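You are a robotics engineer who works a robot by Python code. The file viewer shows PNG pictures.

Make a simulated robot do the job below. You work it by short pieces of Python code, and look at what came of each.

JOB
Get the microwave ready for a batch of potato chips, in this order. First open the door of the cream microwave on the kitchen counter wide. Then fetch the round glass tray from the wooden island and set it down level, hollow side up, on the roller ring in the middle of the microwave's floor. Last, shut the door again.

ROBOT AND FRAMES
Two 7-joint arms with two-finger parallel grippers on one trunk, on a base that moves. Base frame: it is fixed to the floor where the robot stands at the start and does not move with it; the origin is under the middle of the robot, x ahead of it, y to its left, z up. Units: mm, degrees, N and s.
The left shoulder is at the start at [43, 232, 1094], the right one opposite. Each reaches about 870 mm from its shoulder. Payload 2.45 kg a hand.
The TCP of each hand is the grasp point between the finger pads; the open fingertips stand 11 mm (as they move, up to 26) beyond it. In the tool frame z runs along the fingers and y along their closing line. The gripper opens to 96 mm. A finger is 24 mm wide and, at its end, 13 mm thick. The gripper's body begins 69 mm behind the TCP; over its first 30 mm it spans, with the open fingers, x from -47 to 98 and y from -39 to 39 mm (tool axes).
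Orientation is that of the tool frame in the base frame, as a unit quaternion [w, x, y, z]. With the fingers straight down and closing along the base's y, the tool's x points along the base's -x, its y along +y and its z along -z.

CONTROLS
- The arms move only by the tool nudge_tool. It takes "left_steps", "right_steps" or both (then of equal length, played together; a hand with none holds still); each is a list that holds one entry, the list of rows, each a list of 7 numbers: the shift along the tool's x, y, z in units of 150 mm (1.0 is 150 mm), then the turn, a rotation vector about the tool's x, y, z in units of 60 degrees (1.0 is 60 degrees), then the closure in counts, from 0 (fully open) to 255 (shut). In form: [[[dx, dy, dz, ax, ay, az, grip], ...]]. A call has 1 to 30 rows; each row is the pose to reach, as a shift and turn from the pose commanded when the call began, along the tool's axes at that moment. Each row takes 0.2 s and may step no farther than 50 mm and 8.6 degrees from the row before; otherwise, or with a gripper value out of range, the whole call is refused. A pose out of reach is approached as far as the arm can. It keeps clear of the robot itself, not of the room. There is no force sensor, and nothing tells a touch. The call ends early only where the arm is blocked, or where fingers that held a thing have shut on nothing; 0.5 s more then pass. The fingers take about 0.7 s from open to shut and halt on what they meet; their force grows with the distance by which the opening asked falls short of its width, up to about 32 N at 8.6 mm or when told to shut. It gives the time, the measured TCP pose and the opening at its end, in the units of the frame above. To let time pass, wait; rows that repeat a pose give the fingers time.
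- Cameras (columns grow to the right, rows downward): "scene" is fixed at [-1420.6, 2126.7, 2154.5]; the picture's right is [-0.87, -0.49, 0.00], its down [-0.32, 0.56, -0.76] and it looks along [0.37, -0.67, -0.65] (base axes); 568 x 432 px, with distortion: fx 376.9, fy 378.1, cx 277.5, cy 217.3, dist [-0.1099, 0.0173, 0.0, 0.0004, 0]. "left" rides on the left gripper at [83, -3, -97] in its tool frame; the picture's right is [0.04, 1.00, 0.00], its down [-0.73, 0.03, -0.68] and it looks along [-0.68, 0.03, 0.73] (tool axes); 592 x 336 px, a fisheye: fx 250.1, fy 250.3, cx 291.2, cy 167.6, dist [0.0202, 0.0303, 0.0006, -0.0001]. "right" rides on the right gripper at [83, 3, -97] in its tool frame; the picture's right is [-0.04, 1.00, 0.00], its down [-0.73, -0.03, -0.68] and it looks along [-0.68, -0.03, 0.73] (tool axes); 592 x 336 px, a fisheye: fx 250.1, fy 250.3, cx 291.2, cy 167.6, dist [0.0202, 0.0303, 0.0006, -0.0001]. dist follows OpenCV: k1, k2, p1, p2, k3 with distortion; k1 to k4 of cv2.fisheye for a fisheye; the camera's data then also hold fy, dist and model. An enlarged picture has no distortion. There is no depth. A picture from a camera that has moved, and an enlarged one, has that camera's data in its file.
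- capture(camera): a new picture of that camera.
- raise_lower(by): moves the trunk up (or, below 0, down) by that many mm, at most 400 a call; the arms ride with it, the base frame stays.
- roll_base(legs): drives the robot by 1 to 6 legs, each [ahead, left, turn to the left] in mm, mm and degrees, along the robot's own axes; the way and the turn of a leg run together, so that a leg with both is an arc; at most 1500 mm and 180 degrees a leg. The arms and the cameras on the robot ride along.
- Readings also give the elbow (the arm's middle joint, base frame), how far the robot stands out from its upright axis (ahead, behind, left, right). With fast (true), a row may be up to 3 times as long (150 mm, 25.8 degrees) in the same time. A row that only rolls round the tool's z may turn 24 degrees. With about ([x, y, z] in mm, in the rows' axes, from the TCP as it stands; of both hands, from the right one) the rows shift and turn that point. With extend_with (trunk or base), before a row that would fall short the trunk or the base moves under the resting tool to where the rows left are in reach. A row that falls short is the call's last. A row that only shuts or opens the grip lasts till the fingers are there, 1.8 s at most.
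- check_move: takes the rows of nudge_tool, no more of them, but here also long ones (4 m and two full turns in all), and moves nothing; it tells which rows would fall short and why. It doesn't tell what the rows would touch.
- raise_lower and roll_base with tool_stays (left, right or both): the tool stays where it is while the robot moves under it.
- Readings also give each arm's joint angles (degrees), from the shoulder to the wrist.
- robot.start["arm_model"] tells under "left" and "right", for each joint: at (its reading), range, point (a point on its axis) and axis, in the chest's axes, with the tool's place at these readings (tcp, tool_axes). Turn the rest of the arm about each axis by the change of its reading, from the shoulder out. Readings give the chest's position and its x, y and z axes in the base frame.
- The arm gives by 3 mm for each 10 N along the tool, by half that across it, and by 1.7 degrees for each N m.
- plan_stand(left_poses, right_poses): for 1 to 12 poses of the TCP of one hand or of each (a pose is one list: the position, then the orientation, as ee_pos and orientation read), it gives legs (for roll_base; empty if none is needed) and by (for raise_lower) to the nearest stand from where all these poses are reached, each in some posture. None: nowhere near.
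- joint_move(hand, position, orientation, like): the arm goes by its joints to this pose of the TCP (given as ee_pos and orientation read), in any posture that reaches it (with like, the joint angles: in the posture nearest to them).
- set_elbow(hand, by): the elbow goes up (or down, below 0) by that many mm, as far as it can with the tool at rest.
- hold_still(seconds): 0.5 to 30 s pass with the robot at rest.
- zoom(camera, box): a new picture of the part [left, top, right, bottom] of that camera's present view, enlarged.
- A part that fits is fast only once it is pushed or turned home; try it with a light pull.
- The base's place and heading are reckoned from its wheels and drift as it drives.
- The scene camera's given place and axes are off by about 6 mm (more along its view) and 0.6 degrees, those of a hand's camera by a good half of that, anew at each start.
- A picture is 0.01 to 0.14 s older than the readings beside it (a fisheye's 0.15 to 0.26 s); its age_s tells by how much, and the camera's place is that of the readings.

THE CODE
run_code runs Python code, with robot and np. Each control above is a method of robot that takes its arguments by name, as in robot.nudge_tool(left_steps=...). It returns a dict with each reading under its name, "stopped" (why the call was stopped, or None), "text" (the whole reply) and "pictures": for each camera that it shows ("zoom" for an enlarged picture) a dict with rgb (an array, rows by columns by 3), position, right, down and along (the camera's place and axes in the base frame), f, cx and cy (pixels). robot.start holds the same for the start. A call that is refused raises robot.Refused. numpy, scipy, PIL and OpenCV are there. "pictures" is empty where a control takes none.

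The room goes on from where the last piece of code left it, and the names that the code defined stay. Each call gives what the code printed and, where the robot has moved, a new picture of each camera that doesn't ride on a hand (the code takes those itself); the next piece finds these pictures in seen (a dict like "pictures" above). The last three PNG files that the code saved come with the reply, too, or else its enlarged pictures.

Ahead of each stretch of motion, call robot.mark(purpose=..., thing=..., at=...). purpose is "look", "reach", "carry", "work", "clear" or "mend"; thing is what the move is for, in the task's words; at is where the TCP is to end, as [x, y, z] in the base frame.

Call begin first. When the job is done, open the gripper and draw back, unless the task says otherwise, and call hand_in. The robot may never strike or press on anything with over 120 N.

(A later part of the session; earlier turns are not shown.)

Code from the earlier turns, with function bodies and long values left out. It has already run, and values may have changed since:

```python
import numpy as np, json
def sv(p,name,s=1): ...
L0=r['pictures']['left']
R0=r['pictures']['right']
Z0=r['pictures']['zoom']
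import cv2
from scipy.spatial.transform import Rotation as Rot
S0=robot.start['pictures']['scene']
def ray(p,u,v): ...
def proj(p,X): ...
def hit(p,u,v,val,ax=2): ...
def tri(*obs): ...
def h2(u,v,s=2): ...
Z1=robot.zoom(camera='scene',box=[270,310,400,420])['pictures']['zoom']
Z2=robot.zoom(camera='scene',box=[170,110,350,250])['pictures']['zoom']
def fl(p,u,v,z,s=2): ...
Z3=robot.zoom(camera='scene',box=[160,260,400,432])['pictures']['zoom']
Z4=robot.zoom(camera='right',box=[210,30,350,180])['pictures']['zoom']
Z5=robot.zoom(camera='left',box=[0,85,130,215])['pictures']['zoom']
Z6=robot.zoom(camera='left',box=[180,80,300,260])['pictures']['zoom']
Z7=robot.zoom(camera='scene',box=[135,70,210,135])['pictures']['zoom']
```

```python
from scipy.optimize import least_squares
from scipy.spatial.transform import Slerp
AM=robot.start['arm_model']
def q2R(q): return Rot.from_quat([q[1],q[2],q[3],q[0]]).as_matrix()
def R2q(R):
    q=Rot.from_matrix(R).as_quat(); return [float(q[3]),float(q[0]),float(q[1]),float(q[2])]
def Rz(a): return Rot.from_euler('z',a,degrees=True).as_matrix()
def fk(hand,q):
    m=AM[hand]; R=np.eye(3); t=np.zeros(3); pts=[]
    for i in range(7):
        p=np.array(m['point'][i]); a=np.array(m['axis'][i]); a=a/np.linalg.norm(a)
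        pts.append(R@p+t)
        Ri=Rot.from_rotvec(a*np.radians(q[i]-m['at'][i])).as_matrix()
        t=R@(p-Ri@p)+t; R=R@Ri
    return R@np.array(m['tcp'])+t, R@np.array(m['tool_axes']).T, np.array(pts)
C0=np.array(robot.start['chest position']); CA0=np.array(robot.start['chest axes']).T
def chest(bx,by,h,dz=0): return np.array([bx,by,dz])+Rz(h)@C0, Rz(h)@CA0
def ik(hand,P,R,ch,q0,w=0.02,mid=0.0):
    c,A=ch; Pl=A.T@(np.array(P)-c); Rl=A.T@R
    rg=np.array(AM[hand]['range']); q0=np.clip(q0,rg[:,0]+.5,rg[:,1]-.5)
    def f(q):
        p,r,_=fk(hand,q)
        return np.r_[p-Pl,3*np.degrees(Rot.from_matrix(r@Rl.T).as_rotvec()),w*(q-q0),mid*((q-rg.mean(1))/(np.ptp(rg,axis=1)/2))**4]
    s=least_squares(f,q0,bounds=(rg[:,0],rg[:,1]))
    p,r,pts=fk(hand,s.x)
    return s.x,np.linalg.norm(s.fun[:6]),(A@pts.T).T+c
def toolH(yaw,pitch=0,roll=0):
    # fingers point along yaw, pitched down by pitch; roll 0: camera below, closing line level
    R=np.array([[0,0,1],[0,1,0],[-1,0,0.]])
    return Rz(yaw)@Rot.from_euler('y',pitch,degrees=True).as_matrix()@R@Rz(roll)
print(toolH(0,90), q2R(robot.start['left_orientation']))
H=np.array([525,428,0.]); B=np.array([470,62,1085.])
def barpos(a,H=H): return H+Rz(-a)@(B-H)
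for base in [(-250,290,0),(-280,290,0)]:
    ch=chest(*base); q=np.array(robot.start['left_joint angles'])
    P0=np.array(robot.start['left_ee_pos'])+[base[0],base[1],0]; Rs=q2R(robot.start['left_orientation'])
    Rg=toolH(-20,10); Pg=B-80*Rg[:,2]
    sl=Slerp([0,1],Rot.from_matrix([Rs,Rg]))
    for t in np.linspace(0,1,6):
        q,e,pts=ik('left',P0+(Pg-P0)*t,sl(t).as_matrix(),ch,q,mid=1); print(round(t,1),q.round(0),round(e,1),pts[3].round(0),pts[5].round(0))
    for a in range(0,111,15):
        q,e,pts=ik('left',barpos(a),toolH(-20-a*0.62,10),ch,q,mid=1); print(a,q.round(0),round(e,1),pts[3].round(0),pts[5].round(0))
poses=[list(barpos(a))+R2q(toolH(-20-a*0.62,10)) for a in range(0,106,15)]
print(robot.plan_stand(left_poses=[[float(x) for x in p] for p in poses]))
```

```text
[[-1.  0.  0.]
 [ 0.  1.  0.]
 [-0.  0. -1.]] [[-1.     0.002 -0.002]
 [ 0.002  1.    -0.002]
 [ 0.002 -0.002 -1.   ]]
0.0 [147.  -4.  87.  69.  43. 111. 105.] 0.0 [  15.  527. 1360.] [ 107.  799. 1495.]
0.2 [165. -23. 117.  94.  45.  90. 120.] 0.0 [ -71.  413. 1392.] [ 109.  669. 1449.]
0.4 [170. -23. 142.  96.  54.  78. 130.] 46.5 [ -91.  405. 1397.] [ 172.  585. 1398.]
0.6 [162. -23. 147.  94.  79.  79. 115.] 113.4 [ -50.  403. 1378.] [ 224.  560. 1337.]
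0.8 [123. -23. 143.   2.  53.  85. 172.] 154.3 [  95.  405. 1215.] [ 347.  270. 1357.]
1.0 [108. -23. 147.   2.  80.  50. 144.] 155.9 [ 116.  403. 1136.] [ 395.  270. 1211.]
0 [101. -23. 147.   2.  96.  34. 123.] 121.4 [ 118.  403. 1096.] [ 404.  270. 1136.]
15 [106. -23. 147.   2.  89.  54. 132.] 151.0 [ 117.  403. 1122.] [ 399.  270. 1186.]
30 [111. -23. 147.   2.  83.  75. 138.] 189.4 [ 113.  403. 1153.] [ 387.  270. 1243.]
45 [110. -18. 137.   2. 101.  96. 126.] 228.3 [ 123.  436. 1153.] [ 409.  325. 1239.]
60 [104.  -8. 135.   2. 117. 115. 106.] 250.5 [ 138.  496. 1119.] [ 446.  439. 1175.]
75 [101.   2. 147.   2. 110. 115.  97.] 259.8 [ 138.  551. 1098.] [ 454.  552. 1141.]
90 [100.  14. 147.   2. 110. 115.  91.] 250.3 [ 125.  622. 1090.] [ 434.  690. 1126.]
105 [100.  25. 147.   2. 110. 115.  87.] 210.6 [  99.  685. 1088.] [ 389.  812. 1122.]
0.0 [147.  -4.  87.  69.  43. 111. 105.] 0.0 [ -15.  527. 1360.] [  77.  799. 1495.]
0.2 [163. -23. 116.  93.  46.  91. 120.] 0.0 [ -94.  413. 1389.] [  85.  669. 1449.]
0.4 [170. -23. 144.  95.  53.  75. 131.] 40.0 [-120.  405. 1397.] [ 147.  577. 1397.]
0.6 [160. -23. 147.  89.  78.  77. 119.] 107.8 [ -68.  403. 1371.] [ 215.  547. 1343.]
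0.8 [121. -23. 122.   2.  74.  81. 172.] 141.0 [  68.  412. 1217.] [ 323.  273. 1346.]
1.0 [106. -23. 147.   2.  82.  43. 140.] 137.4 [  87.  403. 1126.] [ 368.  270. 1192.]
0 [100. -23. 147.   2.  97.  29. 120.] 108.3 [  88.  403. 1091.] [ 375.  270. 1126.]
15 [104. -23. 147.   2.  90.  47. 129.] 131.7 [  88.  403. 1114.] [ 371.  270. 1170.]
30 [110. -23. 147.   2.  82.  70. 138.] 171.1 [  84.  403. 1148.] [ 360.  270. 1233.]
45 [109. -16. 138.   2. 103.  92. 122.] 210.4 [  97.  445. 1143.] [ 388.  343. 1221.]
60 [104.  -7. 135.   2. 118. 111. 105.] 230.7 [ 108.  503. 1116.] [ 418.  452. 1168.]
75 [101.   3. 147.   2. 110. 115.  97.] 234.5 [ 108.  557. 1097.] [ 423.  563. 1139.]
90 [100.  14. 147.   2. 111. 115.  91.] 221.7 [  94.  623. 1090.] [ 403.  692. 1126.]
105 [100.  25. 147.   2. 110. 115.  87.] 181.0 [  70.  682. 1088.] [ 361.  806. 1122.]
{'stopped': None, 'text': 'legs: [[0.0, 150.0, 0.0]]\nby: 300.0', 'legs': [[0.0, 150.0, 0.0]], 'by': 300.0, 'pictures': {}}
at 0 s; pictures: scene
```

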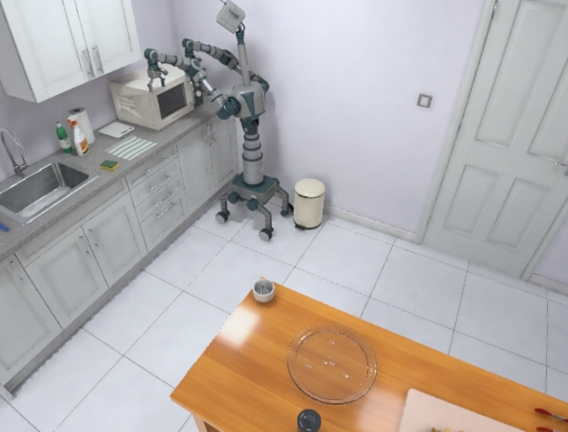

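```python
def track(hand,poses,ch,q,mid=2,verbose=True):
    out=[]
    for P,R in poses:
        q,e,pts=ik(hand,P,R,ch,q,mid=mid); out.append((q,e,pts))
        if verbose: print('  ',np.round(P),q.round(0),round(e,1),'elb',pts[3].round(0),'wr',pts[5].round(0))
    return out
for base,pitch,roll,y0,k in [((-250,290,0,0),10,0,-25,.6),((-250,290,0,0),10,180,-25,.6),((-220,290,-15,0),10,0,-25,.6),((-200,290,0,150),15,0,-25,.6)]:
    print(base,pitch,roll)
    ch=chest(*base)
    poses=[(B-80*toolH(y0,pitch,roll)[:,2],toolH(y0,pitch,roll))]+[(barpos(a),toolH(y0-a*k,pitch,roll)) for a in range(0,111,15)]
    best=None
    for j5 in(-120,0,120):
      for j6 in (-40,40):
        for j7 in (-100,0,100):
            o=track('left',poses,ch,np.array([50,10,-40,60,j5,j6,j7]),verbose=False)
            c=sum(x[1] for x in o)*10+np.abs(np.diff([x[0] for x in o],axis=0)).sum()
            if best is None or c<best[0]: best=(c,o[0][0])
    track('left',poses,ch,best[1])
```

```text
(-250, 290, 0, 0) 10 0
   [ 399.   95. 1099.] [ 91.  -2. -76.  81.  12. -60.  69.] 0.0 elb [ 136.  483. 1069.] wr [ 214.  181. 1135.]
   [ 470.   62. 1085.] [ 95. -12. -81.  53.  15. -43.  69.] 0.0 elb [ 124.  420. 1089.] wr [ 286.  148. 1121.]
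   [ 377.   89. 1085.] [ 93.   3. -81.  86.  16. -52.  71.] 0.0 elb [ 139.  510. 1077.] wr [ 208.  202. 1121.]
   [ 294.  139. 1085.] [ 91.  16. -80. 110.  18. -54.  70.] 0.0 elb [ 132.  591. 1067.] wr [ 146.  277. 1121.]
   [ 227.  208. 1085.] [ 90.  33. -78. 128.  24. -47.  66.] 0.0 elb [  99.  682. 1066.] wr [ 102.  368. 1121.]
   [ 181.  293. 1085.] [ 93.  54. -81. 138.  38. -28.  57.] 0.0 elb [  22.  781. 1086.] wr [  82.  471. 1121.]
   [ 157.  386. 1085.] [ 66.  70. -50. 137. 107. -25. -15.] 0.1 elb [ -77.  838. 1041.] wr [  88.  577. 1121.]
   [ 159.  483. 1085.] [ 30.  61.  -2. 124. 128. -59. -40.] 0.0 elb [-110.  821.  950.] wr [ 120.  683. 1121.]
   [ 186.  576. 1085.] [ 36.  54.   2. 102. 135. -86. -50.] 0.0 elb [-80. 802. 937.] wr [ 179.  779. 1121.]
(-250, 290, 0, 0) 10 180
   [ 399.   95. 1099.] [101.  -0. -89.  81.  17. -57. -99.] 0.0 elb [ 137.  490. 1121.] wr [ 214.  181. 1135.]
   [ 470.   62. 1085.] [  99.  -12.  -89.   53.   19.  -42. -104.] 0.0 elb [ 124.  422. 1110.] wr [ 286.  148. 1121.]
   [ 377.   89. 1085.] [  98.    3.  -88.   86.   17.  -50. -101.] 0.0 elb [ 139.  513. 1108.] wr [ 208.  202. 1121.]
   [ 294.  139. 1085.] [  98.   17.  -87.  110.   18.  -51. -101.] 0.0 elb [ 132.  595. 1107.] wr [ 146.  277. 1121.]
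   [ 227.  208. 1085.] [  99.   34.  -88.  128.   20.  -44. -103.] 0.0 elb [  98.  686. 1109.] wr [ 102.  368. 1121.]
   [ 181.  293. 1085.] [ 104.   54.  -93.  138.   28.  -25. -110.] 0.0 elb [  19.  782. 1124.] wr [  82.  471. 1121.]
   [ 157.  386. 1085.] [ 133.   71. -125.  137.   -7.    9.  -77.] 0.1 elb [ -89.  840. 1160.] wr [  88.  578. 1121.]
   [ 159.  483. 1085.] [ 118.   84. -107.  124.  -14.   41.  -75.] 0.0 elb [-143.  861. 1108.] wr [ 120.  683. 1121.]
   [ 186.  576. 1085.] [108.  82. -98. 102. -10.  69. -83.] 0.0 elb [-129.  858. 1105.] wr [ 179.  779. 1121.]
(-220, 290, -15, 0) 10 0
   [ 399.   95. 1099.] [ 80.  15. -64. 102.   5. -77.  63.] 0.0 elb [ 217.  475. 1013.] wr [ 214.  181. 1135.]
   [ 470.   62. 1085.] [ 83.  10. -66.  82.   5. -63.  63.] 0.0 elb [ 216.  444. 1027.] wr [ 286.  148. 1121.]
   [ 377.   89. 1085.] [ 80.  19. -67. 107.  10. -70.  63.] 0.0 elb [ 218.  502. 1013.] wr [ 208.  202. 1121.]
   [ 294.  139. 1085.] [ 78.  30. -66. 128.  15. -71.  64.] 0.0 elb [ 211.  568. 1010.] wr [ 146.  277. 1121.]
   [ 227.  208. 1085.] [ 81.  47. -67. 144.  24. -62.  67.] 4.5 elb [ 182.  665. 1038.] wr [ 107.  367. 1123.]
   [ 181.  293. 1085.] [103.  77. -88. 144.  64. -20.  37.] 41.4 elb [  73.  790. 1109.] wr [ 142.  481. 1135.]
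   [ 157.  386. 1085.] [ 123.  101. -107.  144.  137.  -28.  -41.] 28.1 elb [ -58.  841. 1069.] wr [ 129.  590. 1126.]
   [ 159.  483. 1085.] [ 132.  118. -108.  137.  146.  -52.  -53.] 0.0 elb [-135.  836. 1008.] wr [ 120.  683. 1121.]
   [ 186.  576. 1085.] [ 137.  115. -111.  115.  155.  -76.  -65.] 0.0 elb [-114.  837. 1009.] wr [ 179.  779. 1121.]
(-200, 290, 0, 150) 15 0
   [ 400.   95. 1106.] [ 72.  -1. -77.  89.  -2. -64.  69.] 0.0 elb [ 160.  488. 1109.] wr [ 219.  179. 1159.]
   [ 470.   62. 1085.] [ 77.  -9. -81.  64.  -1. -49.  73.] 0.0 elb [ 161.  438. 1137.] wr [ 289.  146. 1138.]
   [ 377.   89. 1085.] [ 74.   4. -83.  93.   0. -56.  71.] 0.0 elb [ 164.  514. 1114.] wr [ 212.  200. 1138.]
   [ 294.  139. 1085.] [ 70.  16. -83. 115.   1. -57.  68.] 0.0 elb [ 150.  590. 1099.] wr [ 148.  275. 1138.]
   [ 227.  208. 1085.] [ 68.  33. -84. 133.   4. -51.  65.] 0.0 elb [ 115.  681. 1102.] wr [ 104.  365. 1138.]
   [ 181.  293. 1085.] [ 68.  54. -85. 143.   9. -32.  59.] 0.0 elb [  44.  783. 1139.] wr [  84.  467. 1138.]
   [ 157.  386. 1085.] [ 60.  77. -76. 143.  91.  -9. -24.] 0.2 elb [ -64.  849. 1185.] wr [  89.  574. 1139.]
   [ 159.  483. 1085.] [ 52.  89. -66. 130. 161. -35. -95.] 0.1 elb [-121.  865. 1228.] wr [ 121.  679. 1139.]
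   [ 186.  576. 1085.] [ 46.  87. -56. 109. 163. -63. -99.] 0.0 elb [-115.  864. 1223.] wr [ 179.  775. 1139.]
at 0 s; pictures: none, as the robot has not moved
```

```python
def rows_from(P0,R0_,poses):
    rows=[]
    for P,R,g in poses:
        d=R0_.T@(np.array(P)-P0)/150; a=np.degrees(Rot.from_matrix(R0_.T@R).as_rotvec())/60
        rows.append([float(x) for x in d]+[float(x) for x in a]+[int(round(g))])
    return [rows]
def seg(A,Bp,n):
    sl=Slerp([0,1],Rot.from_matrix([A[1],Bp[1]]))
    return [(np.array(A[0])+(np.array(Bp[0])-np.array(A[0]))*t,sl(t).as_matrix(),A[2]+(Bp[2]-A[2])*t) for t in np.linspace(0,1,n+1)[1:]]
def nsteps(A,Bp,mm=40,deg=7.5):
    return int(max(1,np.ceil(np.linalg.norm(np.array(Bp[0])-A[0])/mm),np.ceil(np.degrees(Rot.from_matrix(A[1].T@Bp[1]).magnitude())/deg)))
def tolocal(base,pose):
    return (Rz(-base[2])@(np.array(pose[0])-[base[0],base[1],base[3] if len(base)>3 else 0]),Rz(-base[2])@pose[1],pose[2])
st=robot.start
PL=np.array(st['left_ee_pos']); RL=q2R(st['left_orientation']); PR=np.array(st['right_ee_pos']); RR=q2R(st['right_orientation'])
for base in [(-250,290,0),(-270,300,-12),(-300,320,-20)]:
    Rg=toolH(-18,10)
    pre=tolocal(base,(B-90*Rg[:,2],Rg,0))
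    ps=seg((PL,RL,0),pre,12)+[tolocal(base,(barpos(a),toolH(-18-.6*a,10),0)) for a in range(0,106,15)]
    r=robot.check_move(left_steps=rows_from(PL,RL,ps)); print(base,r['text']); 
print({k:v for k,v in r.items() if k not in('pictures','text')})
for roll in (90,-90):
    ps=seg((PR,RR,0),([480,-200,1050],toolH(0,25,roll),0),12)
    r=robot.check_move(right_steps=rows_from(PR,RR,ps)); print(roll,toolH(0,25,roll)[:,0],r['text']); 
```

```text
(-250, 290, 0) left hand would fall short: row 3, 4, 5, 6, 7, 8, 9, 10, 11, 12, 13, 14, 15, 16, 17, 18, 19 (row 3: joint 1, 2 at its end (1 is at the shoulder); short by 21.0 mm and 2.0 degrees; another posture of the arm reaches the last pose; with extend_with the robot looks for a place from which the rows are in reach)
(-270, 300, -12) left hand would fall short: row 4, 5, 6, 7, 8, 9, 10, 11, 12, 13, 14, 15, 16, 17, 18, 19 (row 4: joint 1, 2 at its end (1 is at the shoulder); short by 36.0 mm and 4.0 degrees; another posture of the arm reaches the last pose; with extend_with the robot looks for a place from which the rows are in reach)
(-300, 320, -20) left hand would fall short: row 5, 6, 7, 8, 9, 10, 11, 12, 13, 14, 15, 16, 17, 18, 19 (row 5: joint 1, 2 at its end (1 is at the shoulder); short by 40.0 mm and 5.0 degrees; another posture of the arm reaches the last pose; with extend_with the robot looks for a place from which the rows are in reach)
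{'stopped': None, 'left hand would fall short': 'row 5, 6, 7, 8, 9, 10, 11, 12, 13, 14, 15, 16, 17, 18, 19 (row 5: joint 1, 2 at its end (1 is at the shoulder); short by 40.0 mm and 5.0 degrees; another posture of the arm reaches the last pose; with extend_with the robot looks for a place from which the rows are in reach)'}
90 [-0.  1. -0.] right hand would fall short: row 12 (row 12: joint 4, 7 at its end (1 is at the shoulder); short by 18.0 mm and 5.0 degrees; the last pose is in reach with the trunk moved by -100.0 mm; with extend_with the robot looks for a place from which the rows are in reach)
-90 [-0. -1. -0.] right hand would fall short: row 12 (row 12: joint 4 at its end (1 is at the shoulder); short by 13.0 mm and 4.0 degrees; the last pose is in reach with the trunk moved by -100.0 mm; with extend_with the robot looks for a place from which the rows are in reach)
at 0 s; pictures: scene
```

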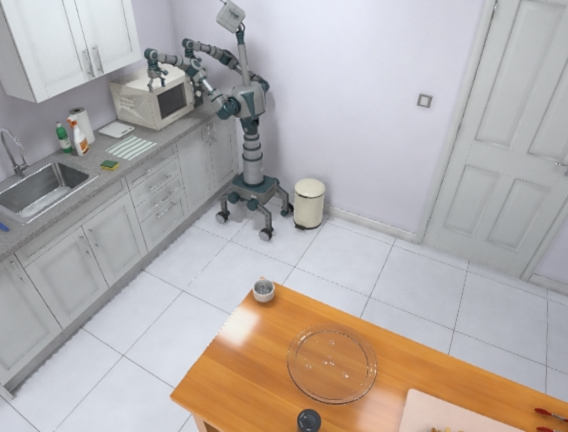

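```python
Za=robot.zoom(camera='scene',box=[283,322,383,408])['pictures']['zoom']; sv(Za,'Za.png',2.5)
Zb=robot.zoom(camera='scene',box=[283,360,343,408])['pictures']['zoom']; sv(Zb,'Zb.png',2)
Zc=robot.zoom(camera='scene',box=[322,322,382,370])['pictures']['zoom']; sv(Zc,'Zc.png',2)
print(Za['f'],Zb['f'])
```

```text
1775.8 3163.6
at 0 s; pictures: Za.png, Zb.png, Zc.png
```

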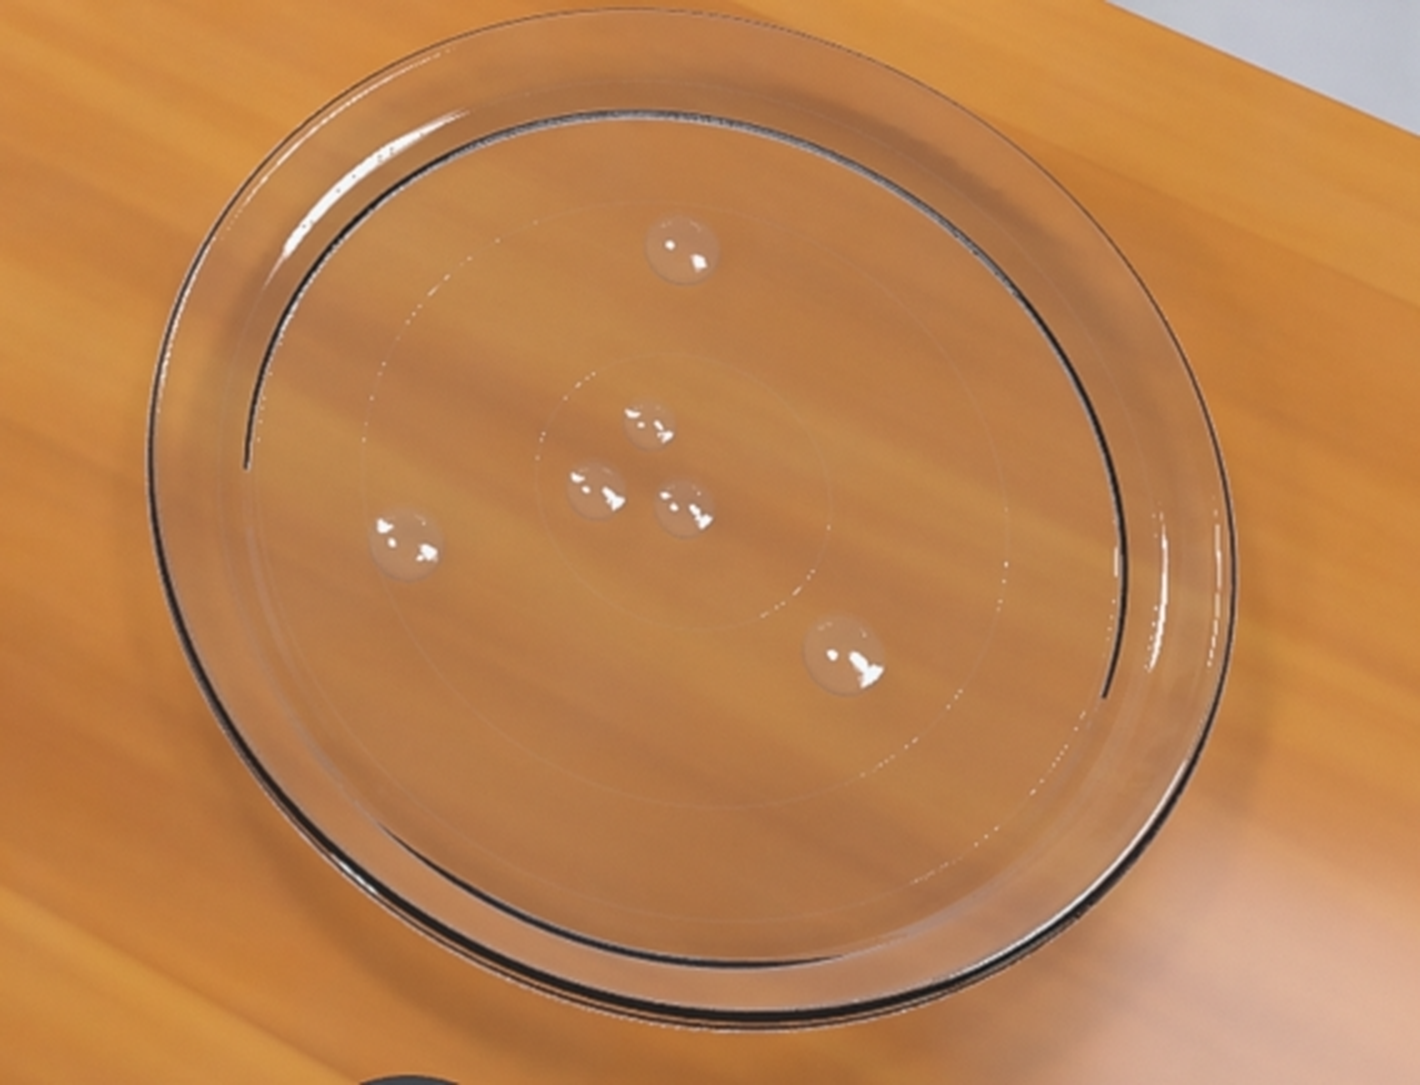

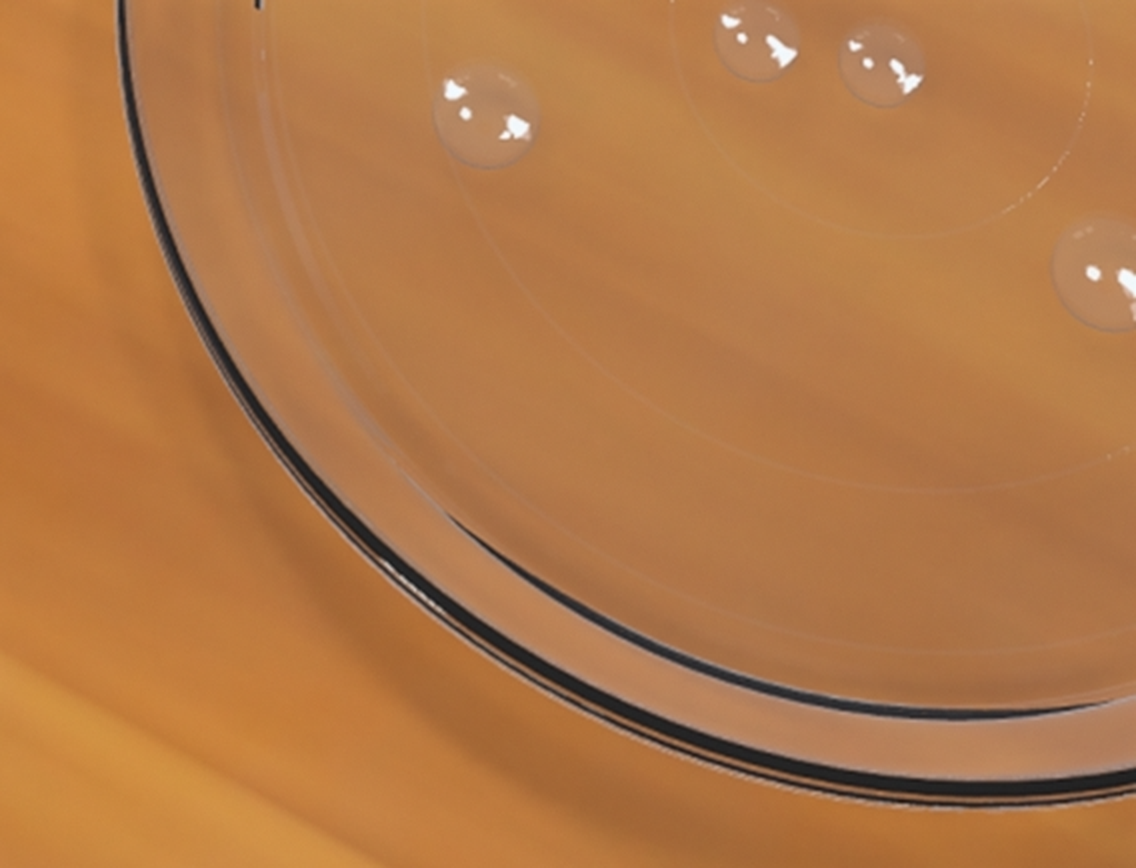

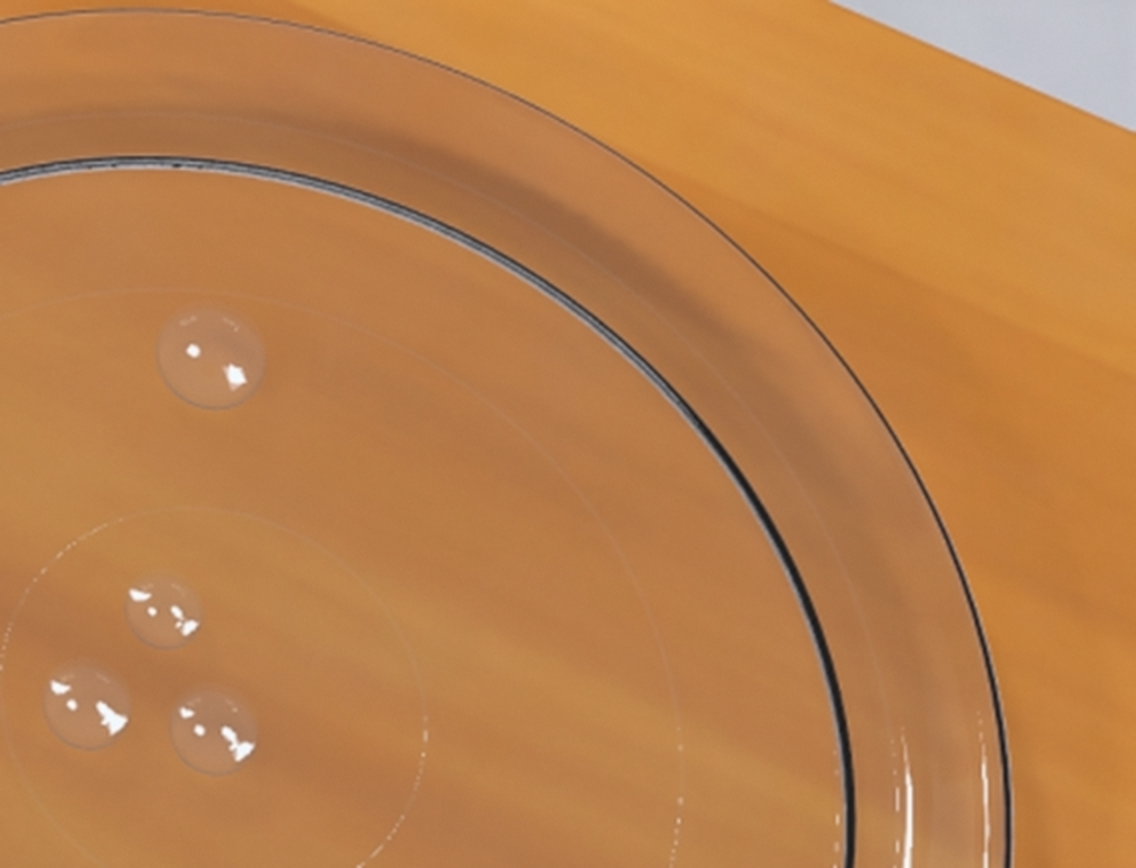

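```python
def circ(P):
    P=np.array(P)[:,:2]; A=np.c_[2*P,np.ones(len(P))]; s=np.linalg.lstsq(A,(P**2).sum(1),rcond=None)[0]
    r=np.sqrt(s[2]+s[0]**2+s[1]**2); return s[:2].round(1),round(r,1),np.abs(np.linalg.norm(P-s[:2],axis=1)-r).max().round(1)
rings={'outer':[(630,8),(146,470),(1237,580),(760,1033),(300,845),(1100,905),(1060,180),(270,150)],
'foot':[(246,465),(640,114),(1125,580),(1104,696),(740,964),(380,828),(960,235),(350,225)],
'small':[(537,470),(830,510),(700,630),(670,353),(594,373),(765,616)],
'mid':[(362,470),(1007,530),(720,807),(650,200),(470,259),(915,741)],
'big':[(259,440),(1116,560),(1033,793),(915,881),(730,922)]}
for n,pts in rings.items():
    for z in (900,905,910,915,920,925,930,935):
        print(n,z,circ([hit(Za,*h2(u,v,2.5),z) for u,v in pts]))
print([hit(Za,*h2(u,v,2.5),907).round(0) for u,v in [(682,250),(405,545),(845,655),(650,425),(596,490),(685,508)]])
```

```text
outer 900 (array([-1256. ,  1433.6]), np.float64(162.8), np.float64(1.3))
outer 905 (array([-1256.7,  1436.4]), np.float64(162.1), np.float64(1.3))
outer 910 (array([-1257.3,  1439.2]), np.float64(161.5), np.float64(1.3))
outer 915 (array([-1258. ,  1441.9]), np.float64(160.8), np.float64(1.3))
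outer 920 (array([-1258.6,  1444.7]), np.float64(160.2), np.float64(1.3))
outer 925 (array([-1259.3,  1447.4]), np.float64(159.5), np.float64(1.3))
outer 930 (array([-1260. ,  1450.2]), np.float64(158.9), np.float64(1.3))
outer 935 (array([-1260.6,  1453. ]), np.float64(158.2), np.float64(1.3))
foot 900 (array([-1258.2,  1444.5]), np.float64(132.2), np.float64(3.1))
foot 905 (array([-1258.8,  1447.2]), np.float64(131.6), np.float64(3.1))
foot 910 (array([-1259.5,  1449.9]), np.float64(131.1), np.float64(3.1))
foot 915 (array([-1260.1,  1452.6]), np.float64(130.6), np.float64(3.1))
foot 920 (array([-1260.8,  1455.4]), np.float64(130.1), np.float64(3.0))
foot 925 (array([-1261.4,  1458.1]), np.float64(129.5), np.float64(3.0))
foot 930 (array([-1262.1,  1460.8]), np.float64(129.0), np.float64(3.0))
foot 935 (array([-1262.7,  1463.5]), np.float64(128.5), np.float64(3.0))
small 900 (array([-1257.3,  1438.3]), np.float64(43.9), np.float64(0.3))
small 905 (array([-1258.,  1441.]), np.float64(43.7), np.float64(0.3))
small 910 (array([-1258.6,  1443.7]), np.float64(43.5), np.float64(0.3))
small 915 (array([-1259.3,  1446.5]), np.float64(43.4), np.float64(0.3))
small 920 (array([-1259.9,  1449.2]), np.float64(43.2), np.float64(0.3))
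small 925 (array([-1260.6,  1452. ]), np.float64(43.0), np.float64(0.3))
small 930 (array([-1261.2,  1454.7]), np.float64(42.8), np.float64(0.3))
small 935 (array([-1261.9,  1457.5]), np.float64(42.7), np.float64(0.3))
mid 900 (array([-1257.3,  1438. ]), np.float64(96.0), np.float64(0.4))
mid 905 (array([-1257.9,  1440.8]), np.float64(95.6), np.float64(0.4))
mid 910 (array([-1258.6,  1443.5]), np.float64(95.2), np.float64(0.4))
mid 915 (array([-1259.2,  1446.3]), np.float64(94.8), np.float64(0.4))
mid 920 (array([-1259.9,  1449. ]), np.float64(94.4), np.float64(0.4))
mid 925 (array([-1260.5,  1451.7]), np.float64(94.1), np.float64(0.4))
mid 930 (array([-1261.2,  1454.5]), np.float64(93.7), np.float64(0.4))
mid 935 (array([-1261.8,  1457.2]), np.float64(93.3), np.float64(0.4))
big 900 (array([-1257.4,  1438.4]), np.float64(127.5), np.float64(0.2))
big 905 (array([-1258.1,  1441.1]), np.float64(126.9), np.float64(0.2))
big 910 (array([-1258.7,  1443.9]), np.float64(126.4), np.float64(0.2))
big 915 (array([-1259.4,  1446.6]), np.float64(125.9), np.float64(0.2))
big 920 (array([-1260. ,  1449.3]), np.float64(125.4), np.float64(0.2))
big 925 (array([-1260.7,  1452.1]), np.float64(124.9), np.float64(0.2))
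big 930 (array([-1261.3,  1454.8]), np.float64(124.4), np.float64(0.2))
big 935 (array([-1262. ,  1457.6]), np.float64(123.9), np.float64(0.2))
[array([-1227.,  1369.,   907.]), array([-1194.,  1499.,   907.]), array([-1319.,  1467.,   907.]), array([-1242.,  1428.,   907.]), array([-1236.,  1455.,   907.]), array([-1261.,  1448.,   907.])]
at 0 s; pictures: none, as the robot has not moved
```

```python
qL=np.array(st['left_joint angles']); qR=np.array(st['right_joint angles'])
def jline(hand,q0,q1,ch,n=8,verbose=True):
    c,A=ch; T=[]
    for t in np.linspace(0,1,n+1):
        p,r,pts=fk(hand,q0+(q1-q0)*t); T.append(A@p+c)
        if verbose: print('    ',(A@p+c).round(0),'dir',(A@r)[:,2].round(2),'elb',(A@pts[3]+c).round(0),'wr',(A@pts[5]+c).round(0))
    T=np.array(T); d=T[-1]-T[0]; d/=np.linalg.norm(d); v=T-T[0]
    print('   dev',np.linalg.norm(v-np.outer(v@d,d),axis=1).max().round(0),'len',np.linalg.norm(np.diff(T,axis=0),axis=1).sum().round(0))
base=(-240,290,0,120); ch=chest(*base)
for roll in (0,180):
    Rg=toolH(-18,10,roll); seenq=[]
    for q0 in ([70,0,-70,80,0,-60,69],[70,0,-70,80,0,-60,-110],[60,-10,-50,80,-150,60,-130],[60,-10,-50,80,-150,60,50],[70,0,-70,80,150,60,-100],[70,0,-70,80,150,60,80]):
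        q,e,pts=ik('left',B-110*Rg[:,2],Rg,ch,np.array(q0),mid=2)
        if e<1 and not any(np.abs(q-s).max()<15 for s in seenq):
            seenq.append(q); print(roll,q.round(0)); jline('left',qL,q,ch)
print('right',[(ch[1]@p+ch[0]).round(0) for p in fk('right',qR)[2][[3,5]]])
```

```text
0 [ 74.  -4. -78.  86.  -9. -70.  74.]
     [ 113.  796. 1414.] dir [ 0.  0. -1.] elb [  39.  527. 1467.] wr [ 112.  796. 1621.]
     [  41.  880. 1482.] dir [-0.27  0.57 -0.78] elb [  68.  523. 1436.] wr [  96.  763. 1644.]
     [ -14.  864. 1624.] dir [-0.56  0.81 -0.19] elb [  94.  517. 1401.] wr [ 101.  697. 1663.]
     [   2.  732. 1765.] dir [-0.61  0.62  0.49] elb [ 117.  508. 1360.] wr [ 128.  604. 1663.]
     [  98.  526. 1822.] dir [-0.34  0.15  0.93] elb [ 134.  498. 1313.] wr [ 168.  495. 1630.]
     [ 231.  314. 1749.] dir [ 0.12 -0.33  0.94] elb [ 145.  488. 1261.] wr [ 207.  383. 1555.]
     [ 343.  159. 1563.] dir [ 0.55 -0.59  0.59] elb [ 147.  479. 1205.] wr [ 230.  282. 1441.]
     [ 391.   89. 1326.] dir [ 0.82 -0.55  0.14] elb [ 139.  472. 1146.] wr [ 221.  203. 1296.]
     [ 367.   95. 1104.] dir [ 0.94 -0.3  -0.17] elb [ 121.  468. 1088.] wr [ 173.  158. 1140.]
   dev 501.0 len 1712.0
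0 [ 52. -14. -54.  86. -24. -63.  48.]
     [ 113.  796. 1414.] dir [ 0.  0. -1.] elb [  39.  527. 1467.] wr [ 112.  796. 1621.]
     [  65.  872. 1459.] dir [-0.31  0.54 -0.78] elb [  79.  517. 1423.] wr [ 129.  761. 1621.]
     [  43.  866. 1576.] dir [-0.57  0.8  -0.2 ] elb [ 111.  504. 1371.] wr [ 160.  701. 1616.]
     [  92.  765. 1694.] dir [-0.53  0.7   0.48] elb [ 134.  490. 1313.] wr [ 202.  621. 1595.]
     [ 206.  594. 1738.] dir [-0.19  0.33  0.92] elb [ 144.  475. 1250.] wr [ 246.  526. 1547.]
     [ 333.  406. 1668.] dir [ 0.28 -0.08  0.96] elb [ 142.  459. 1184.] wr [ 276.  423. 1470.]
     [ 418.  247. 1502.] dir [ 0.67 -0.36  0.65] elb [ 126.  444. 1117.] wr [ 281.  323. 1368.]
     [ 430.  144. 1295.] dir [ 0.88 -0.43  0.21] elb [  96.  429. 1055.] wr [ 248.  232. 1253.]
     [ 367.   95. 1104.] dir [ 0.94 -0.3  -0.17] elb [ 52. 416. 999.] wr [ 173.  158. 1140.]
   dev 411.0 len 1513.0
0 [ 109.   -8. -116.   86. -164.   68.  -66.]
     [ 113.  796. 1414.] dir [ 0.  0. -1.] elb [  39.  527. 1467.] wr [ 112.  796. 1621.]
     [ -52.  796. 1509.] dir [-0.48  0.25 -0.84] elb [  49.  519. 1457.] wr [  48.  744. 1682.]
     [-164.  653. 1617.] dir [-0.84  0.05 -0.54] elb [  60.  506. 1445.] wr [  10.  644. 1727.]
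     [-168.  425. 1659.] dir [-0.83 -0.42 -0.38] elb [  73.  491. 1428.] wr [   2.  511. 1737.]
     [ -69.  211. 1603.] dir [-0.44 -0.77 -0.46] elb [  88.  475. 1405.] wr [  23.  370. 1698.]
     [  82.   84. 1478.] dir [ 0.1  -0.78 -0.62] elb [ 102.  461. 1377.] wr [  62.  244. 1607.]
     [ 226.   52. 1339.] dir [ 0.57 -0.52 -0.64] elb [ 116.  451. 1344.] wr [ 108.  159. 1470.]
     [ 325.   69. 1218.] dir [ 0.86 -0.29 -0.43] elb [ 127.  445. 1309.] wr [ 148.  128. 1306.]
     [ 367.   95. 1104.] dir [ 0.94 -0.3  -0.17] elb [ 136.  445. 1272.] wr [ 174.  158. 1140.]
   dev 518.0 len 1594.0
0 [  59.  -10.  -61.   86.  161.   66. -124.]
     [ 113.  796. 1414.] dir [ 0.  0. -1.] elb [  39.  527. 1467.] wr [ 112.  796. 1621.]
     [ 133.  824. 1431.] dir [ 0.07  0.3  -0.95] elb [  76.  520. 1427.] wr [ 118.  763. 1628.]
     [ 166.  827. 1469.] dir [ 0.12  0.6  -0.79] elb [ 106.  510. 1381.] wr [ 141.  702. 1632.]
     [ 221.  792. 1513.] dir [ 0.2   0.84 -0.51] elb [ 129.  498. 1328.] wr [ 179.  619. 1618.]
     [ 298.  709. 1538.] dir [ 0.37  0.91 -0.19] elb [ 143.  486. 1270.] wr [ 222.  520. 1576.]
     [ 381.  579. 1517.] dir [0.6  0.79 0.08] elb [ 146.  472. 1208.] wr [ 256.  415. 1501.]
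     [ 442.  416. 1432.] dir [0.85 0.5  0.18] elb [ 136.  460. 1144.] wr [ 267.  314. 1395.]
     [ 446.  245. 1286.] dir [0.99 0.1  0.08] elb [ 114.  448. 1081.] wr [ 241.  225. 1269.]
     [ 367.   95. 1104.] dir [ 0.94 -0.3  -0.17] elb [  79.  439. 1022.] wr [ 173.  158. 1140.]
   dev 274.0 len 1105.0
180 [  75.   -4.  -79.   86.   -8.  -71. -104.]
     [ 113.  796. 1414.] dir [ 0.  0. -1.] elb [  39.  527. 1467.] wr [ 112.  796. 1621.]
     [  40.  880. 1484.] dir [-0.26  0.57 -0.78] elb [  68.  523. 1437.] wr [  94.  763. 1645.]
     [ -18.  862. 1627.] dir [-0.56  0.81 -0.19] elb [  93.  517. 1403.] wr [  97.  696. 1667.]
     [  -5.  729. 1770.] dir [-0.61  0.62  0.49] elb [ 115.  508. 1364.] wr [ 122.  601. 1668.]
     [  89.  519. 1826.] dir [-0.35  0.14  0.93] elb [ 133.  498. 1318.] wr [ 161.  491. 1635.]
     [ 223.  306. 1752.] dir [ 0.1  -0.35  0.93] elb [ 144.  488. 1267.] wr [ 201.  378. 1560.]
     [ 336.  151. 1565.] dir [ 0.54 -0.61  0.58] elb [ 147.  480. 1212.] wr [ 225.  277. 1445.]
     [ 387.   84. 1327.] dir [ 0.82 -0.56  0.14] elb [ 141.  473. 1154.] wr [ 219.  201. 1299.]
     [ 367.   95. 1104.] dir [ 0.94 -0.3  -0.17] elb [ 125.  470. 1096.] wr [ 173.  158. 1140.]
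   dev 508.0 len 1726.0
180 [ 109.   -8. -116.   86. -164.   68.  114.]
     [ 113.  796. 1414.] dir [ 0.  0. -1.] elb [  39.  527. 1467.] wr [ 112.  796. 1621.]
     [ -52.  796. 1509.] dir [-0.48  0.25 -0.84] elb [  49.  519. 1457.] wr [  48.  744. 1682.]
     [-164.  653. 1617.] dir [-0.84  0.05 -0.54] elb [  60.  506. 1445.] wr [  10.  644. 1727.]
     [-168.  425. 1659.] dir [-0.83 -0.42 -0.38] elb [  74.  491. 1428.] wr [   2.  511. 1737.]
     [ -69.  211. 1603.] dir [-0.44 -0.77 -0.46] elb [  88.  475. 1405.] wr [  23.  370. 1698.]
     [  82.   84. 1478.] dir [ 0.1  -0.78 -0.62] elb [ 102.  461. 1377.] wr [  62.  245. 1607.]
     [ 226.   52. 1339.] dir [ 0.57 -0.52 -0.64] elb [ 116.  451. 1344.] wr [ 108.  159. 1470.]
     [ 325.   69. 1218.] dir [ 0.86 -0.29 -0.43] elb [ 127.  445. 1309.] wr [ 148.  128. 1306.]
     [ 367.   95. 1104.] dir [ 0.94 -0.3  -0.17] elb [ 136.  445. 1272.] wr [ 174.  158. 1140.]
   dev 518.0 len 1594.0
180 [ 48. -17. -49.  86. 153.  61.  42.]
     [ 113.  796. 1414.] dir [ 0.  0. -1.] elb [  39.  527. 1467.] wr [ 112.  796. 1621.]
     [ 144.  820. 1419.] dir [ 0.04  0.3  -0.95] elb [  81.  514. 1420.] wr [ 136.  759. 1616.]
     [ 189.  821. 1440.] dir [ 0.08  0.59 -0.8 ] elb [ 114.  500. 1365.] wr [ 173.  699. 1606.]
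     [ 253.  788. 1465.] dir [ 0.17  0.82 -0.55] elb [ 136.  484. 1303.] wr [ 218.  619. 1579.]
     [ 334.  712. 1471.] dir [ 0.35  0.9  -0.27] elb [ 144.  466. 1236.] wr [ 261.  526. 1526.]
     [ 414.  590. 1439.] dir [ 0.61  0.79 -0.04] elb [ 138.  448. 1168.] wr [ 288.  426. 1448.]
     [ 464.  433. 1358.] dir [0.85 0.52 0.05] elb [ 117.  431. 1101.] wr [ 288.  326. 1349.]
     [ 455.  260. 1238.] dir [ 0.99  0.12 -0.01] elb [  81.  414. 1039.] wr [ 250.  235. 1241.]
     [ 367.   95. 1104.] dir [ 0.94 -0.3  -0.17] elb [ 32. 399. 986.] wr [ 174.  158. 1140.]
   dev 252.0 len 1050.0
right [array([  79.,  110., 1417.]), array([ 202.,  363., 1564.])]
at 0 s; pictures: none, as the robot has not moved
```

```python
G=np.array([473,62,1138.])
def doorpose(a,H=H,G=G,tilt=20,g=255): return (H+Rz(-a)@(G-H),toolH(-a,90-tilt),g)
for base in [(-200,450,0,200),(-170,420,0,250),(-200,450,15,250),(-150,350,20,250)]:
    print(base); ch=chest(*base)
    P0=Rz(base[2])@PR+[base[0],base[1],base[3]]; A=(P0,Rz(base[2])@RR,0)
    g0=doorpose(0); pre=(g0[0]-60*g0[1][:,2],g0[1],0)
    ps=seg(A,pre,5)+[doorpose(a) for a in range(0,111,10)]
    track('right',[(p[0],p[1]) for p in ps],ch,qR,mid=1)
    r=robot.check_move(right_steps=rows_from(PR,RR,[tolocal(base,p) for p in ps])); print(r['text'])
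```

```text
r [ 236.  172. 1332.]
   [ 250.  181. 1138.] [ 112.   57. -101.  126.   79.  -93.  108.] 0.0 elb [  49.  -56. 1345.] wr [ 196.  226. 1332.]
   [ 211.  233. 1138.] [ 115.   48. -104.  131.   85.  -96.  131.] 0.0 elb [  84.  -19. 1369.] wr [ 166.  287. 1332.]
   [ 182.  290. 1138.] [ 119.   36. -106.  131.   93.  -94.  152.] 0.0 elb [ 122.   41. 1399.] wr [ 147.  351. 1332.]
   [ 163.  352. 1138.] [ 122.   22. -108.  125.  102.  -90.  167.] 0.0 elb [ 145.  115. 1430.] wr [ 139.  418. 1332.]
   [ 156.  416. 1138.] [ 136.    4. -119.  116.  118.  -75.  172.] 0.0 elb [ 120.  217. 1502.] wr [ 143.  485. 1332.]
   [ 159.  480. 1138.] [ 141.  -10. -124.  103.  134.  -70.  172.] 0.0 elb [  95.  300. 1517.] wr [ 159.  551. 1332.]
   [ 174.  543. 1138.] [ 141.  -21. -128.   86.  146.  -73.  172.] 0.0 elb [  81.  363. 1499.] wr [ 186.  612. 1332.]
   [ 199.  602. 1138.] [ 132.  -23. -126.   70.  147.  -80.  172.] 25.5 elb [ 105.  374. 1457.] wr [ 235.  640. 1339.]
right hand would fall short: row 17 (row 17: the arm would meet the robot's body; short by 54.0 mm and 8.0 degrees; another posture of the arm reaches the last pose; with extend_with the robot looks for a place from which the rows are in reach)
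(-170, 420, 0, 250)
   [ 312.  409. 1426.] [ 130.   13.  -89.   76.  117. -104.   67.] 0.0 elb [ 159.  140. 1534.] wr [ 297.  410. 1632.]
   [ 347.  322. 1368.] [128.  27. -96.  88. 110. -96.  61.] 0.0 elb [ 150.   60. 1507.] wr [ 318.  323. 1572.]
   [ 382.  236. 1310.] [ 123.   39. -100.   94.  102.  -89.   54.] 0.0 elb [ 133.   -3. 1470.] wr [ 339.  236. 1512.]
   [ 417.  149. 1252.] [ 117.   48. -102.   93.   93.  -81.   44.] 0.0 elb [ 112.  -48. 1428.] wr [ 360.  149. 1451.]
   [ 452.   62. 1194.] [ 110.   54. -102.   86.   87.  -72.   33.] 0.0 elb [  94.  -74. 1389.] wr [ 382.   62. 1388.]
   [ 473.   62. 1138.] [ 102.   52. -101.   81.   84.  -67.   31.] 0.0 elb [ 111.  -63. 1362.] wr [ 402.   62. 1332.]
   [ 410.   77. 1138.] [ 102.   59. -100.   99.   76.  -72.   53.] 0.0 elb [  79.  -90. 1361.] wr [ 341.   89. 1332.]
   [ 351.  102. 1138.] [102.  62. -99. 113.  72. -79.  74.] 0.0 elb [  63. -101. 1359.] wr [ 285.  126. 1332.]
   [ 297.  137. 1138.] [103.  61. -99. 125.  70. -86.  95.] 0.0 elb [  69.  -97. 1360.] wr [ 236.  172. 1332.]
   [ 250.  181. 1138.] [ 104.   54. -101.  132.   72.  -93.  118.] 0.0 elb [  98.  -74. 1368.] wr [ 196.  226. 1332.]
   [ 211.  233. 1138.] [ 107.   43. -103.  135.   78.  -96.  142.] 0.0 elb [ 142.  -26. 1385.] wr [ 166.  287. 1332.]
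   [ 182.  290. 1138.] [ 110.   30. -105.  133.   86.  -95.  163.] 0.0 elb [ 182.   44. 1408.] wr [ 147.  351. 1332.]
   [ 163.  352. 1138.] [ 136.    4. -126.  127.  108.  -64.  172.] 0.1 elb [ 150.  188. 1552.] wr [ 139.  418. 1332.]
   [ 156.  416. 1138.] [ 143.  -11. -128.  116.  127.  -57.  172.] 0.0 elb [ 117.  278. 1572.] wr [ 143.  485. 1332.]
   [ 159.  480. 1138.] [ 143.  -21. -129.  102.  141.  -60.  172.] 0.0 elb [ 100.  335. 1559.] wr [ 159.  551. 1332.]
   [ 174.  543. 1138.] [ 135.  -23. -127.   87.  146.  -68.  172.] 21.0 elb [ 125.  344. 1522.] wr [ 202.  592. 1339.]
   [ 199.  602. 1138.] [ 126.  -23. -125.   72.  145.  -73.  172.] 49.0 elb [ 151.  344. 1479.] wr [ 251.  614. 1343.]
right hand would fall short: row 16, 17 (row 16: the arm would meet the robot's body; short by 50.0 mm and 8.0 degrees; another posture of the arm reaches the last pose; with extend_with the robot looks for a place from which the rows are in reach)
(-200, 450, 15, 250)
   [ 260.  524. 1426.] [ 131.   20.  -89.   84.  118. -104.   71.] 0.0 elb [ 190.  224. 1535.] wr [ 245.  522. 1632.]
   [ 308.  408. 1368.] [131.  39. -97. 100. 111. -98.  67.] 0.0 elb [ 183.  111. 1502.] wr [ 279.  406. 1572.]
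   [ 356.  293. 1310.] [ 128.   57. -102.  106.  100.  -94.   57.] 0.0 elb [ 152.   23. 1450.] wr [ 313.  291. 1512.]
   [ 404.  177. 1252.] [ 122.   70. -104.  103.   89.  -87.   43.] 0.0 elb [ 112.  -32. 1399.] wr [ 347.  176. 1451.]
   [ 452.   62. 1194.] [ 114.   77. -104.   90.   85.  -76.   28.] 0.0 elb [  86.  -54. 1368.] wr [ 382.   62. 1388.]
   [ 473.   62. 1138.] [ 105.   74. -103.   85.   84.  -67.   27.] 0.0 elb [ 103.  -44. 1355.] wr [ 402.   62. 1332.]
   [ 410.   77. 1138.] [ 104.   82. -100.  102.   76.  -73.   48.] 0.0 elb [  64.  -68. 1349.] wr [ 341.   89. 1332.]
   [ 351.  102. 1138.] [102.  86. -98. 117.  71. -80.  68.] 0.0 elb [  41.  -79. 1345.] wr [ 285.  126. 1332.]
   [ 297.  137. 1138.] [101.  87. -97. 129.  69. -87.  89.] 0.0 elb [  41.  -79. 1344.] wr [ 236.  172. 1332.]
   [ 250.  181. 1138.] [100.  81. -97. 138.  70. -95. 112.] 0.0 elb [  69.  -65. 1346.] wr [ 196.  226. 1332.]
   [ 211.  233. 1138.] [ 102.   70.  -99.  143.   75. -101.  137.] 0.0 elb [ 123.  -28. 1354.] wr [ 166.  287. 1332.]
   [ 182.  290. 1138.] [ 106.   55. -103.  143.   83. -102.  162.] 0.0 elb [ 183.   38. 1374.] wr [ 147.  351. 1332.]
   [ 163.  352. 1138.] [ 149.   13. -147.  137.  109.  -51.  172.] 0.9 elb [ 139.  240. 1596.] wr [ 140.  418. 1332.]
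   [ 156.  416. 1138.] [ 150.   -2. -145.  128.  129.  -47.  172.] 0.0 elb [ 114.  322. 1604.] wr [ 143.  485. 1332.]
   [ 159.  480. 1138.] [ 148.  -10. -143.  115.  143.  -51.  172.] 0.0 elb [ 105.  372. 1590.] wr [ 159.  551. 1332.]
   [ 174.  543. 1138.] [ 144.  -18. -144.  100.  155.  -57.  172.] 0.0 elb [  99.  415. 1566.] wr [ 186.  612. 1332.]
   [ 199.  602. 1138.] [ 138.  -23. -147.   83.  163.  -66.  172.] 8.5 elb [ 107.  444. 1530.] wr [ 226.  666. 1334.]
right hand would fall short: row 17 (row 17: the arm would meet the robot's body; short by 15.0 mm and 3.0 degrees; another posture of the arm reaches the last pose; with extend_with the robot looks for a place from which the rows are in reach)
(-150, 350, 20, 250)
   [ 285.  472. 1426.] [ 132.   18.  -89.   86.  119. -104.   75.] 0.0 elb [ 255.  166. 1539.] wr [ 271.  470. 1632.]
   [ 327.  369. 1368.] [132.  37. -96. 104. 113. -97.  75.] 0.0 elb [ 260.   57. 1510.] wr [ 298.  366. 1572.]
   [ 369.  267. 1310.] [ 130.   55. -101.  114.  102.  -94.   70.] 0.0 elb [ 239.  -38. 1460.] wr [ 326.  264. 1512.]
   [ 411.  164. 1252.] [ 124.   72. -104.  117.   89.  -90.   60.] 0.0 elb [ 195. -109. 1401.] wr [ 354.  162. 1451.]
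   [ 452.   62. 1194.] [ 117.   84. -104.  112.   79.  -81.   48.] 0.0 elb [ 146. -150. 1359.] wr [ 382.   62. 1388.]
   [ 473.   62. 1138.] [ 108.   82. -105.  108.   76.  -73.   48.] 0.0 elb [ 159. -142. 1352.] wr [ 402.   62. 1332.]
   [ 410.   77. 1138.] [ 106.   86. -102.  122.   71.  -80.   68.] 0.0 elb [ 137. -155. 1346.] wr [ 341.   89. 1332.]
   [ 351.  102. 1138.] [ 104.   86. -100.  134.   68.  -87.   89.] 0.0 elb [ 137. -156. 1345.] wr [ 285.  126. 1332.]
   [ 297.  137. 1138.] [103.  81. -99. 143.  70. -95. 112.] 0.0 elb [ 166. -138. 1348.] wr [ 236.  172. 1332.]
   [ 250.  181. 1138.] [ 105.   66. -102.  144.   79. -101.  138.] 16.1 elb [ 229.  -81. 1363.] wr [ 219.  236. 1334.]
   [ 211.  233. 1138.] [ 108.   49. -106.  144.   88. -100.  164.] 15.0 elb [ 282.    2. 1387.] wr [ 185.  300. 1331.]
   [ 182.  290. 1138.] [ 155.    1. -147.  143.  114.  -40.  172.] 0.9 elb [ 156.  225. 1624.] wr [ 147.  352. 1333.]
   [ 163.  352. 1138.] [ 155.   -8. -141.  133.  133.  -41.  172.] 0.0 elb [ 133.  279. 1618.] wr [ 139.  418. 1332.]
   [ 156.  416. 1138.] [ 153.  -15. -138.  121.  147.  -46.  172.] 0.0 elb [ 121.  319. 1603.] wr [ 143.  485. 1332.]
   [ 159.  480. 1138.] [ 150.  -23. -139.  106.  159.  -53.  172.] 0.0 elb [ 111.  357. 1580.] wr [ 159.  551. 1332.]
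   [ 174.  543. 1138.] [ 142.  -23. -141.   91.  164.  -61.  172.] 18.1 elb [ 139.  369. 1548.] wr [ 202.  599. 1337.]
   [ 199.  602. 1138.] [ 131.  -23. -142.   73.  164.  -70.  172.] 40.6 elb [ 170.  380. 1502.] wr [ 252.  640. 1337.]
right hand would fall short: row 10, 11, 12, 13, 16, 17 (row 10: joint 4 at its end (1 is at the shoulder); short by 55.0 mm and 8.0 degrees; another posture of the arm reaches the last pose; with extend_with the robot looks for a place from which the rows are in reach)
at 0 s; pictures: scene
```

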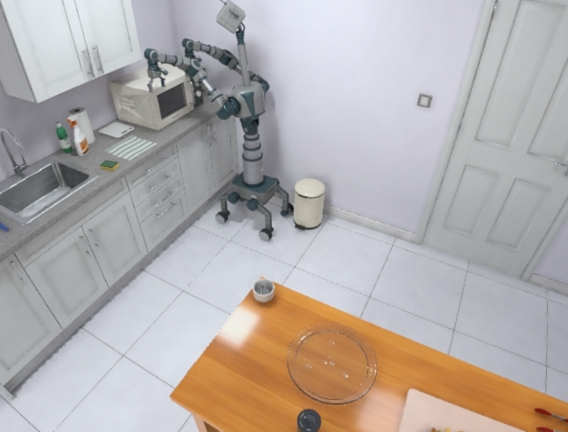

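```python
w=hit(L0,*h2(600,449),905); print('wall',w)
b=hit(S0,*h2(15,187),w[0],0); print(b, hit(S0,*h2(75,205),b[2]),hit(S0,*h2(282,118),b[2]))
for base in [(-220,470,0,200),(-220,470,8,200),(-220,500,5,150),(-230,480,10,150),(-200,540,0,180),(-200,540,8,120)]:
    ch=chest(*base)
    P0=Rz(base[2])@PR+[base[0],base[1],base[3]]; A=(P0,Rz(base[2])@RR,0)
    g0=doorpose(0); pre=(g0[0]-60*g0[1][:,2],g0[1],0)
    ps=seg(A,pre,5)+[doorpose(a) for a in range(0,111,5)]
    o=track('right',[(p[0],p[1]) for p in ps],ch,qR,mid=1,verbose=False)
    print(base,[o[i][0].round(0).astype(int).tolist() for i in (5,17,21,23,25)])
    r=robot.check_move(right_steps=rows_from(PR,RR,[tolocal(base,p) for p in ps])); print('   ',r['text'][:150])
```

```text
wall [976.807 563.092 905.   ]
[ 976.807 1119.604 1374.304] [ 655.452 1120.13  1374.304] [ 657.334  327.612 1374.304]
(-220, 470, 0, 200) [[105, 45, -99, 59, 92, -71, 14], [119, 39, -108, 128, 91, -94, 146], [129, 11, -115, 115, 111, -83, 172], [137, -5, -123, 103, 128, -73, 172], [138, -17, -128, 87, 141, -75, 172]]
    right hand would fall short: row 28 (row 28: the arm would meet the robot's body; short by 30.0 mm and 5.0 degrees; another posture of the arm reaches
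(-220, 470, 8, 200) [[107, 60, -101, 70, 89, -71, 19], [120, 49, -108, 135, 91, -97, 150], [141, 13, -128, 122, 118, -71, 172], [144, -2, -132, 110, 134, -66, 172], [143, -13, -135, 94, 147, -69, 172]]
    every row is in reach
(-220, 500, 5, 150) [[111, 54, -100, 60, 93, -76, 11], [129, 51, -109, 132, 98, -98, 142], [137, 22, -116, 121, 116, -86, 170], [143, 7, -123, 110, 130, -77, 172], [145, -6, -129, 95, 143, -77, 172]]
    every row is in reach
(-230, 480, 10, 150) [[113, 60, -101, 65, 91, -77, 15], [130, 53, -109, 133, 98, -99, 145], [138, 24, -118, 121, 117, -86, 172], [145, 7, -128, 110, 133, -76, 172], [145, -6, -132, 95, 145, -76, 172]]
    every row is in reach
(-200, 540, 0, 180) [[107, 50, -99, 56, 94, -73, 6], [122, 54, -106, 135, 91, -98, 138], [131, 24, -114, 127, 109, -86, 171], [143, 6, -125, 116, 127, -71, 172], [145, -7, -129, 103, 141, -70, 172]]
    every row is in reach
(-200, 540, 8, 120) [[117, 63, -101, 63, 93, -80, 7], [135, 64, -106, 138, 101, -105, 138], [143, 33, -115, 130, 119, -90, 170], [151, 16, -126, 120, 132, -78, 172], [153, 2, -131, 107, 145, -75, 172]]
    every row is in reach
at 0 s; pictures: scene
```

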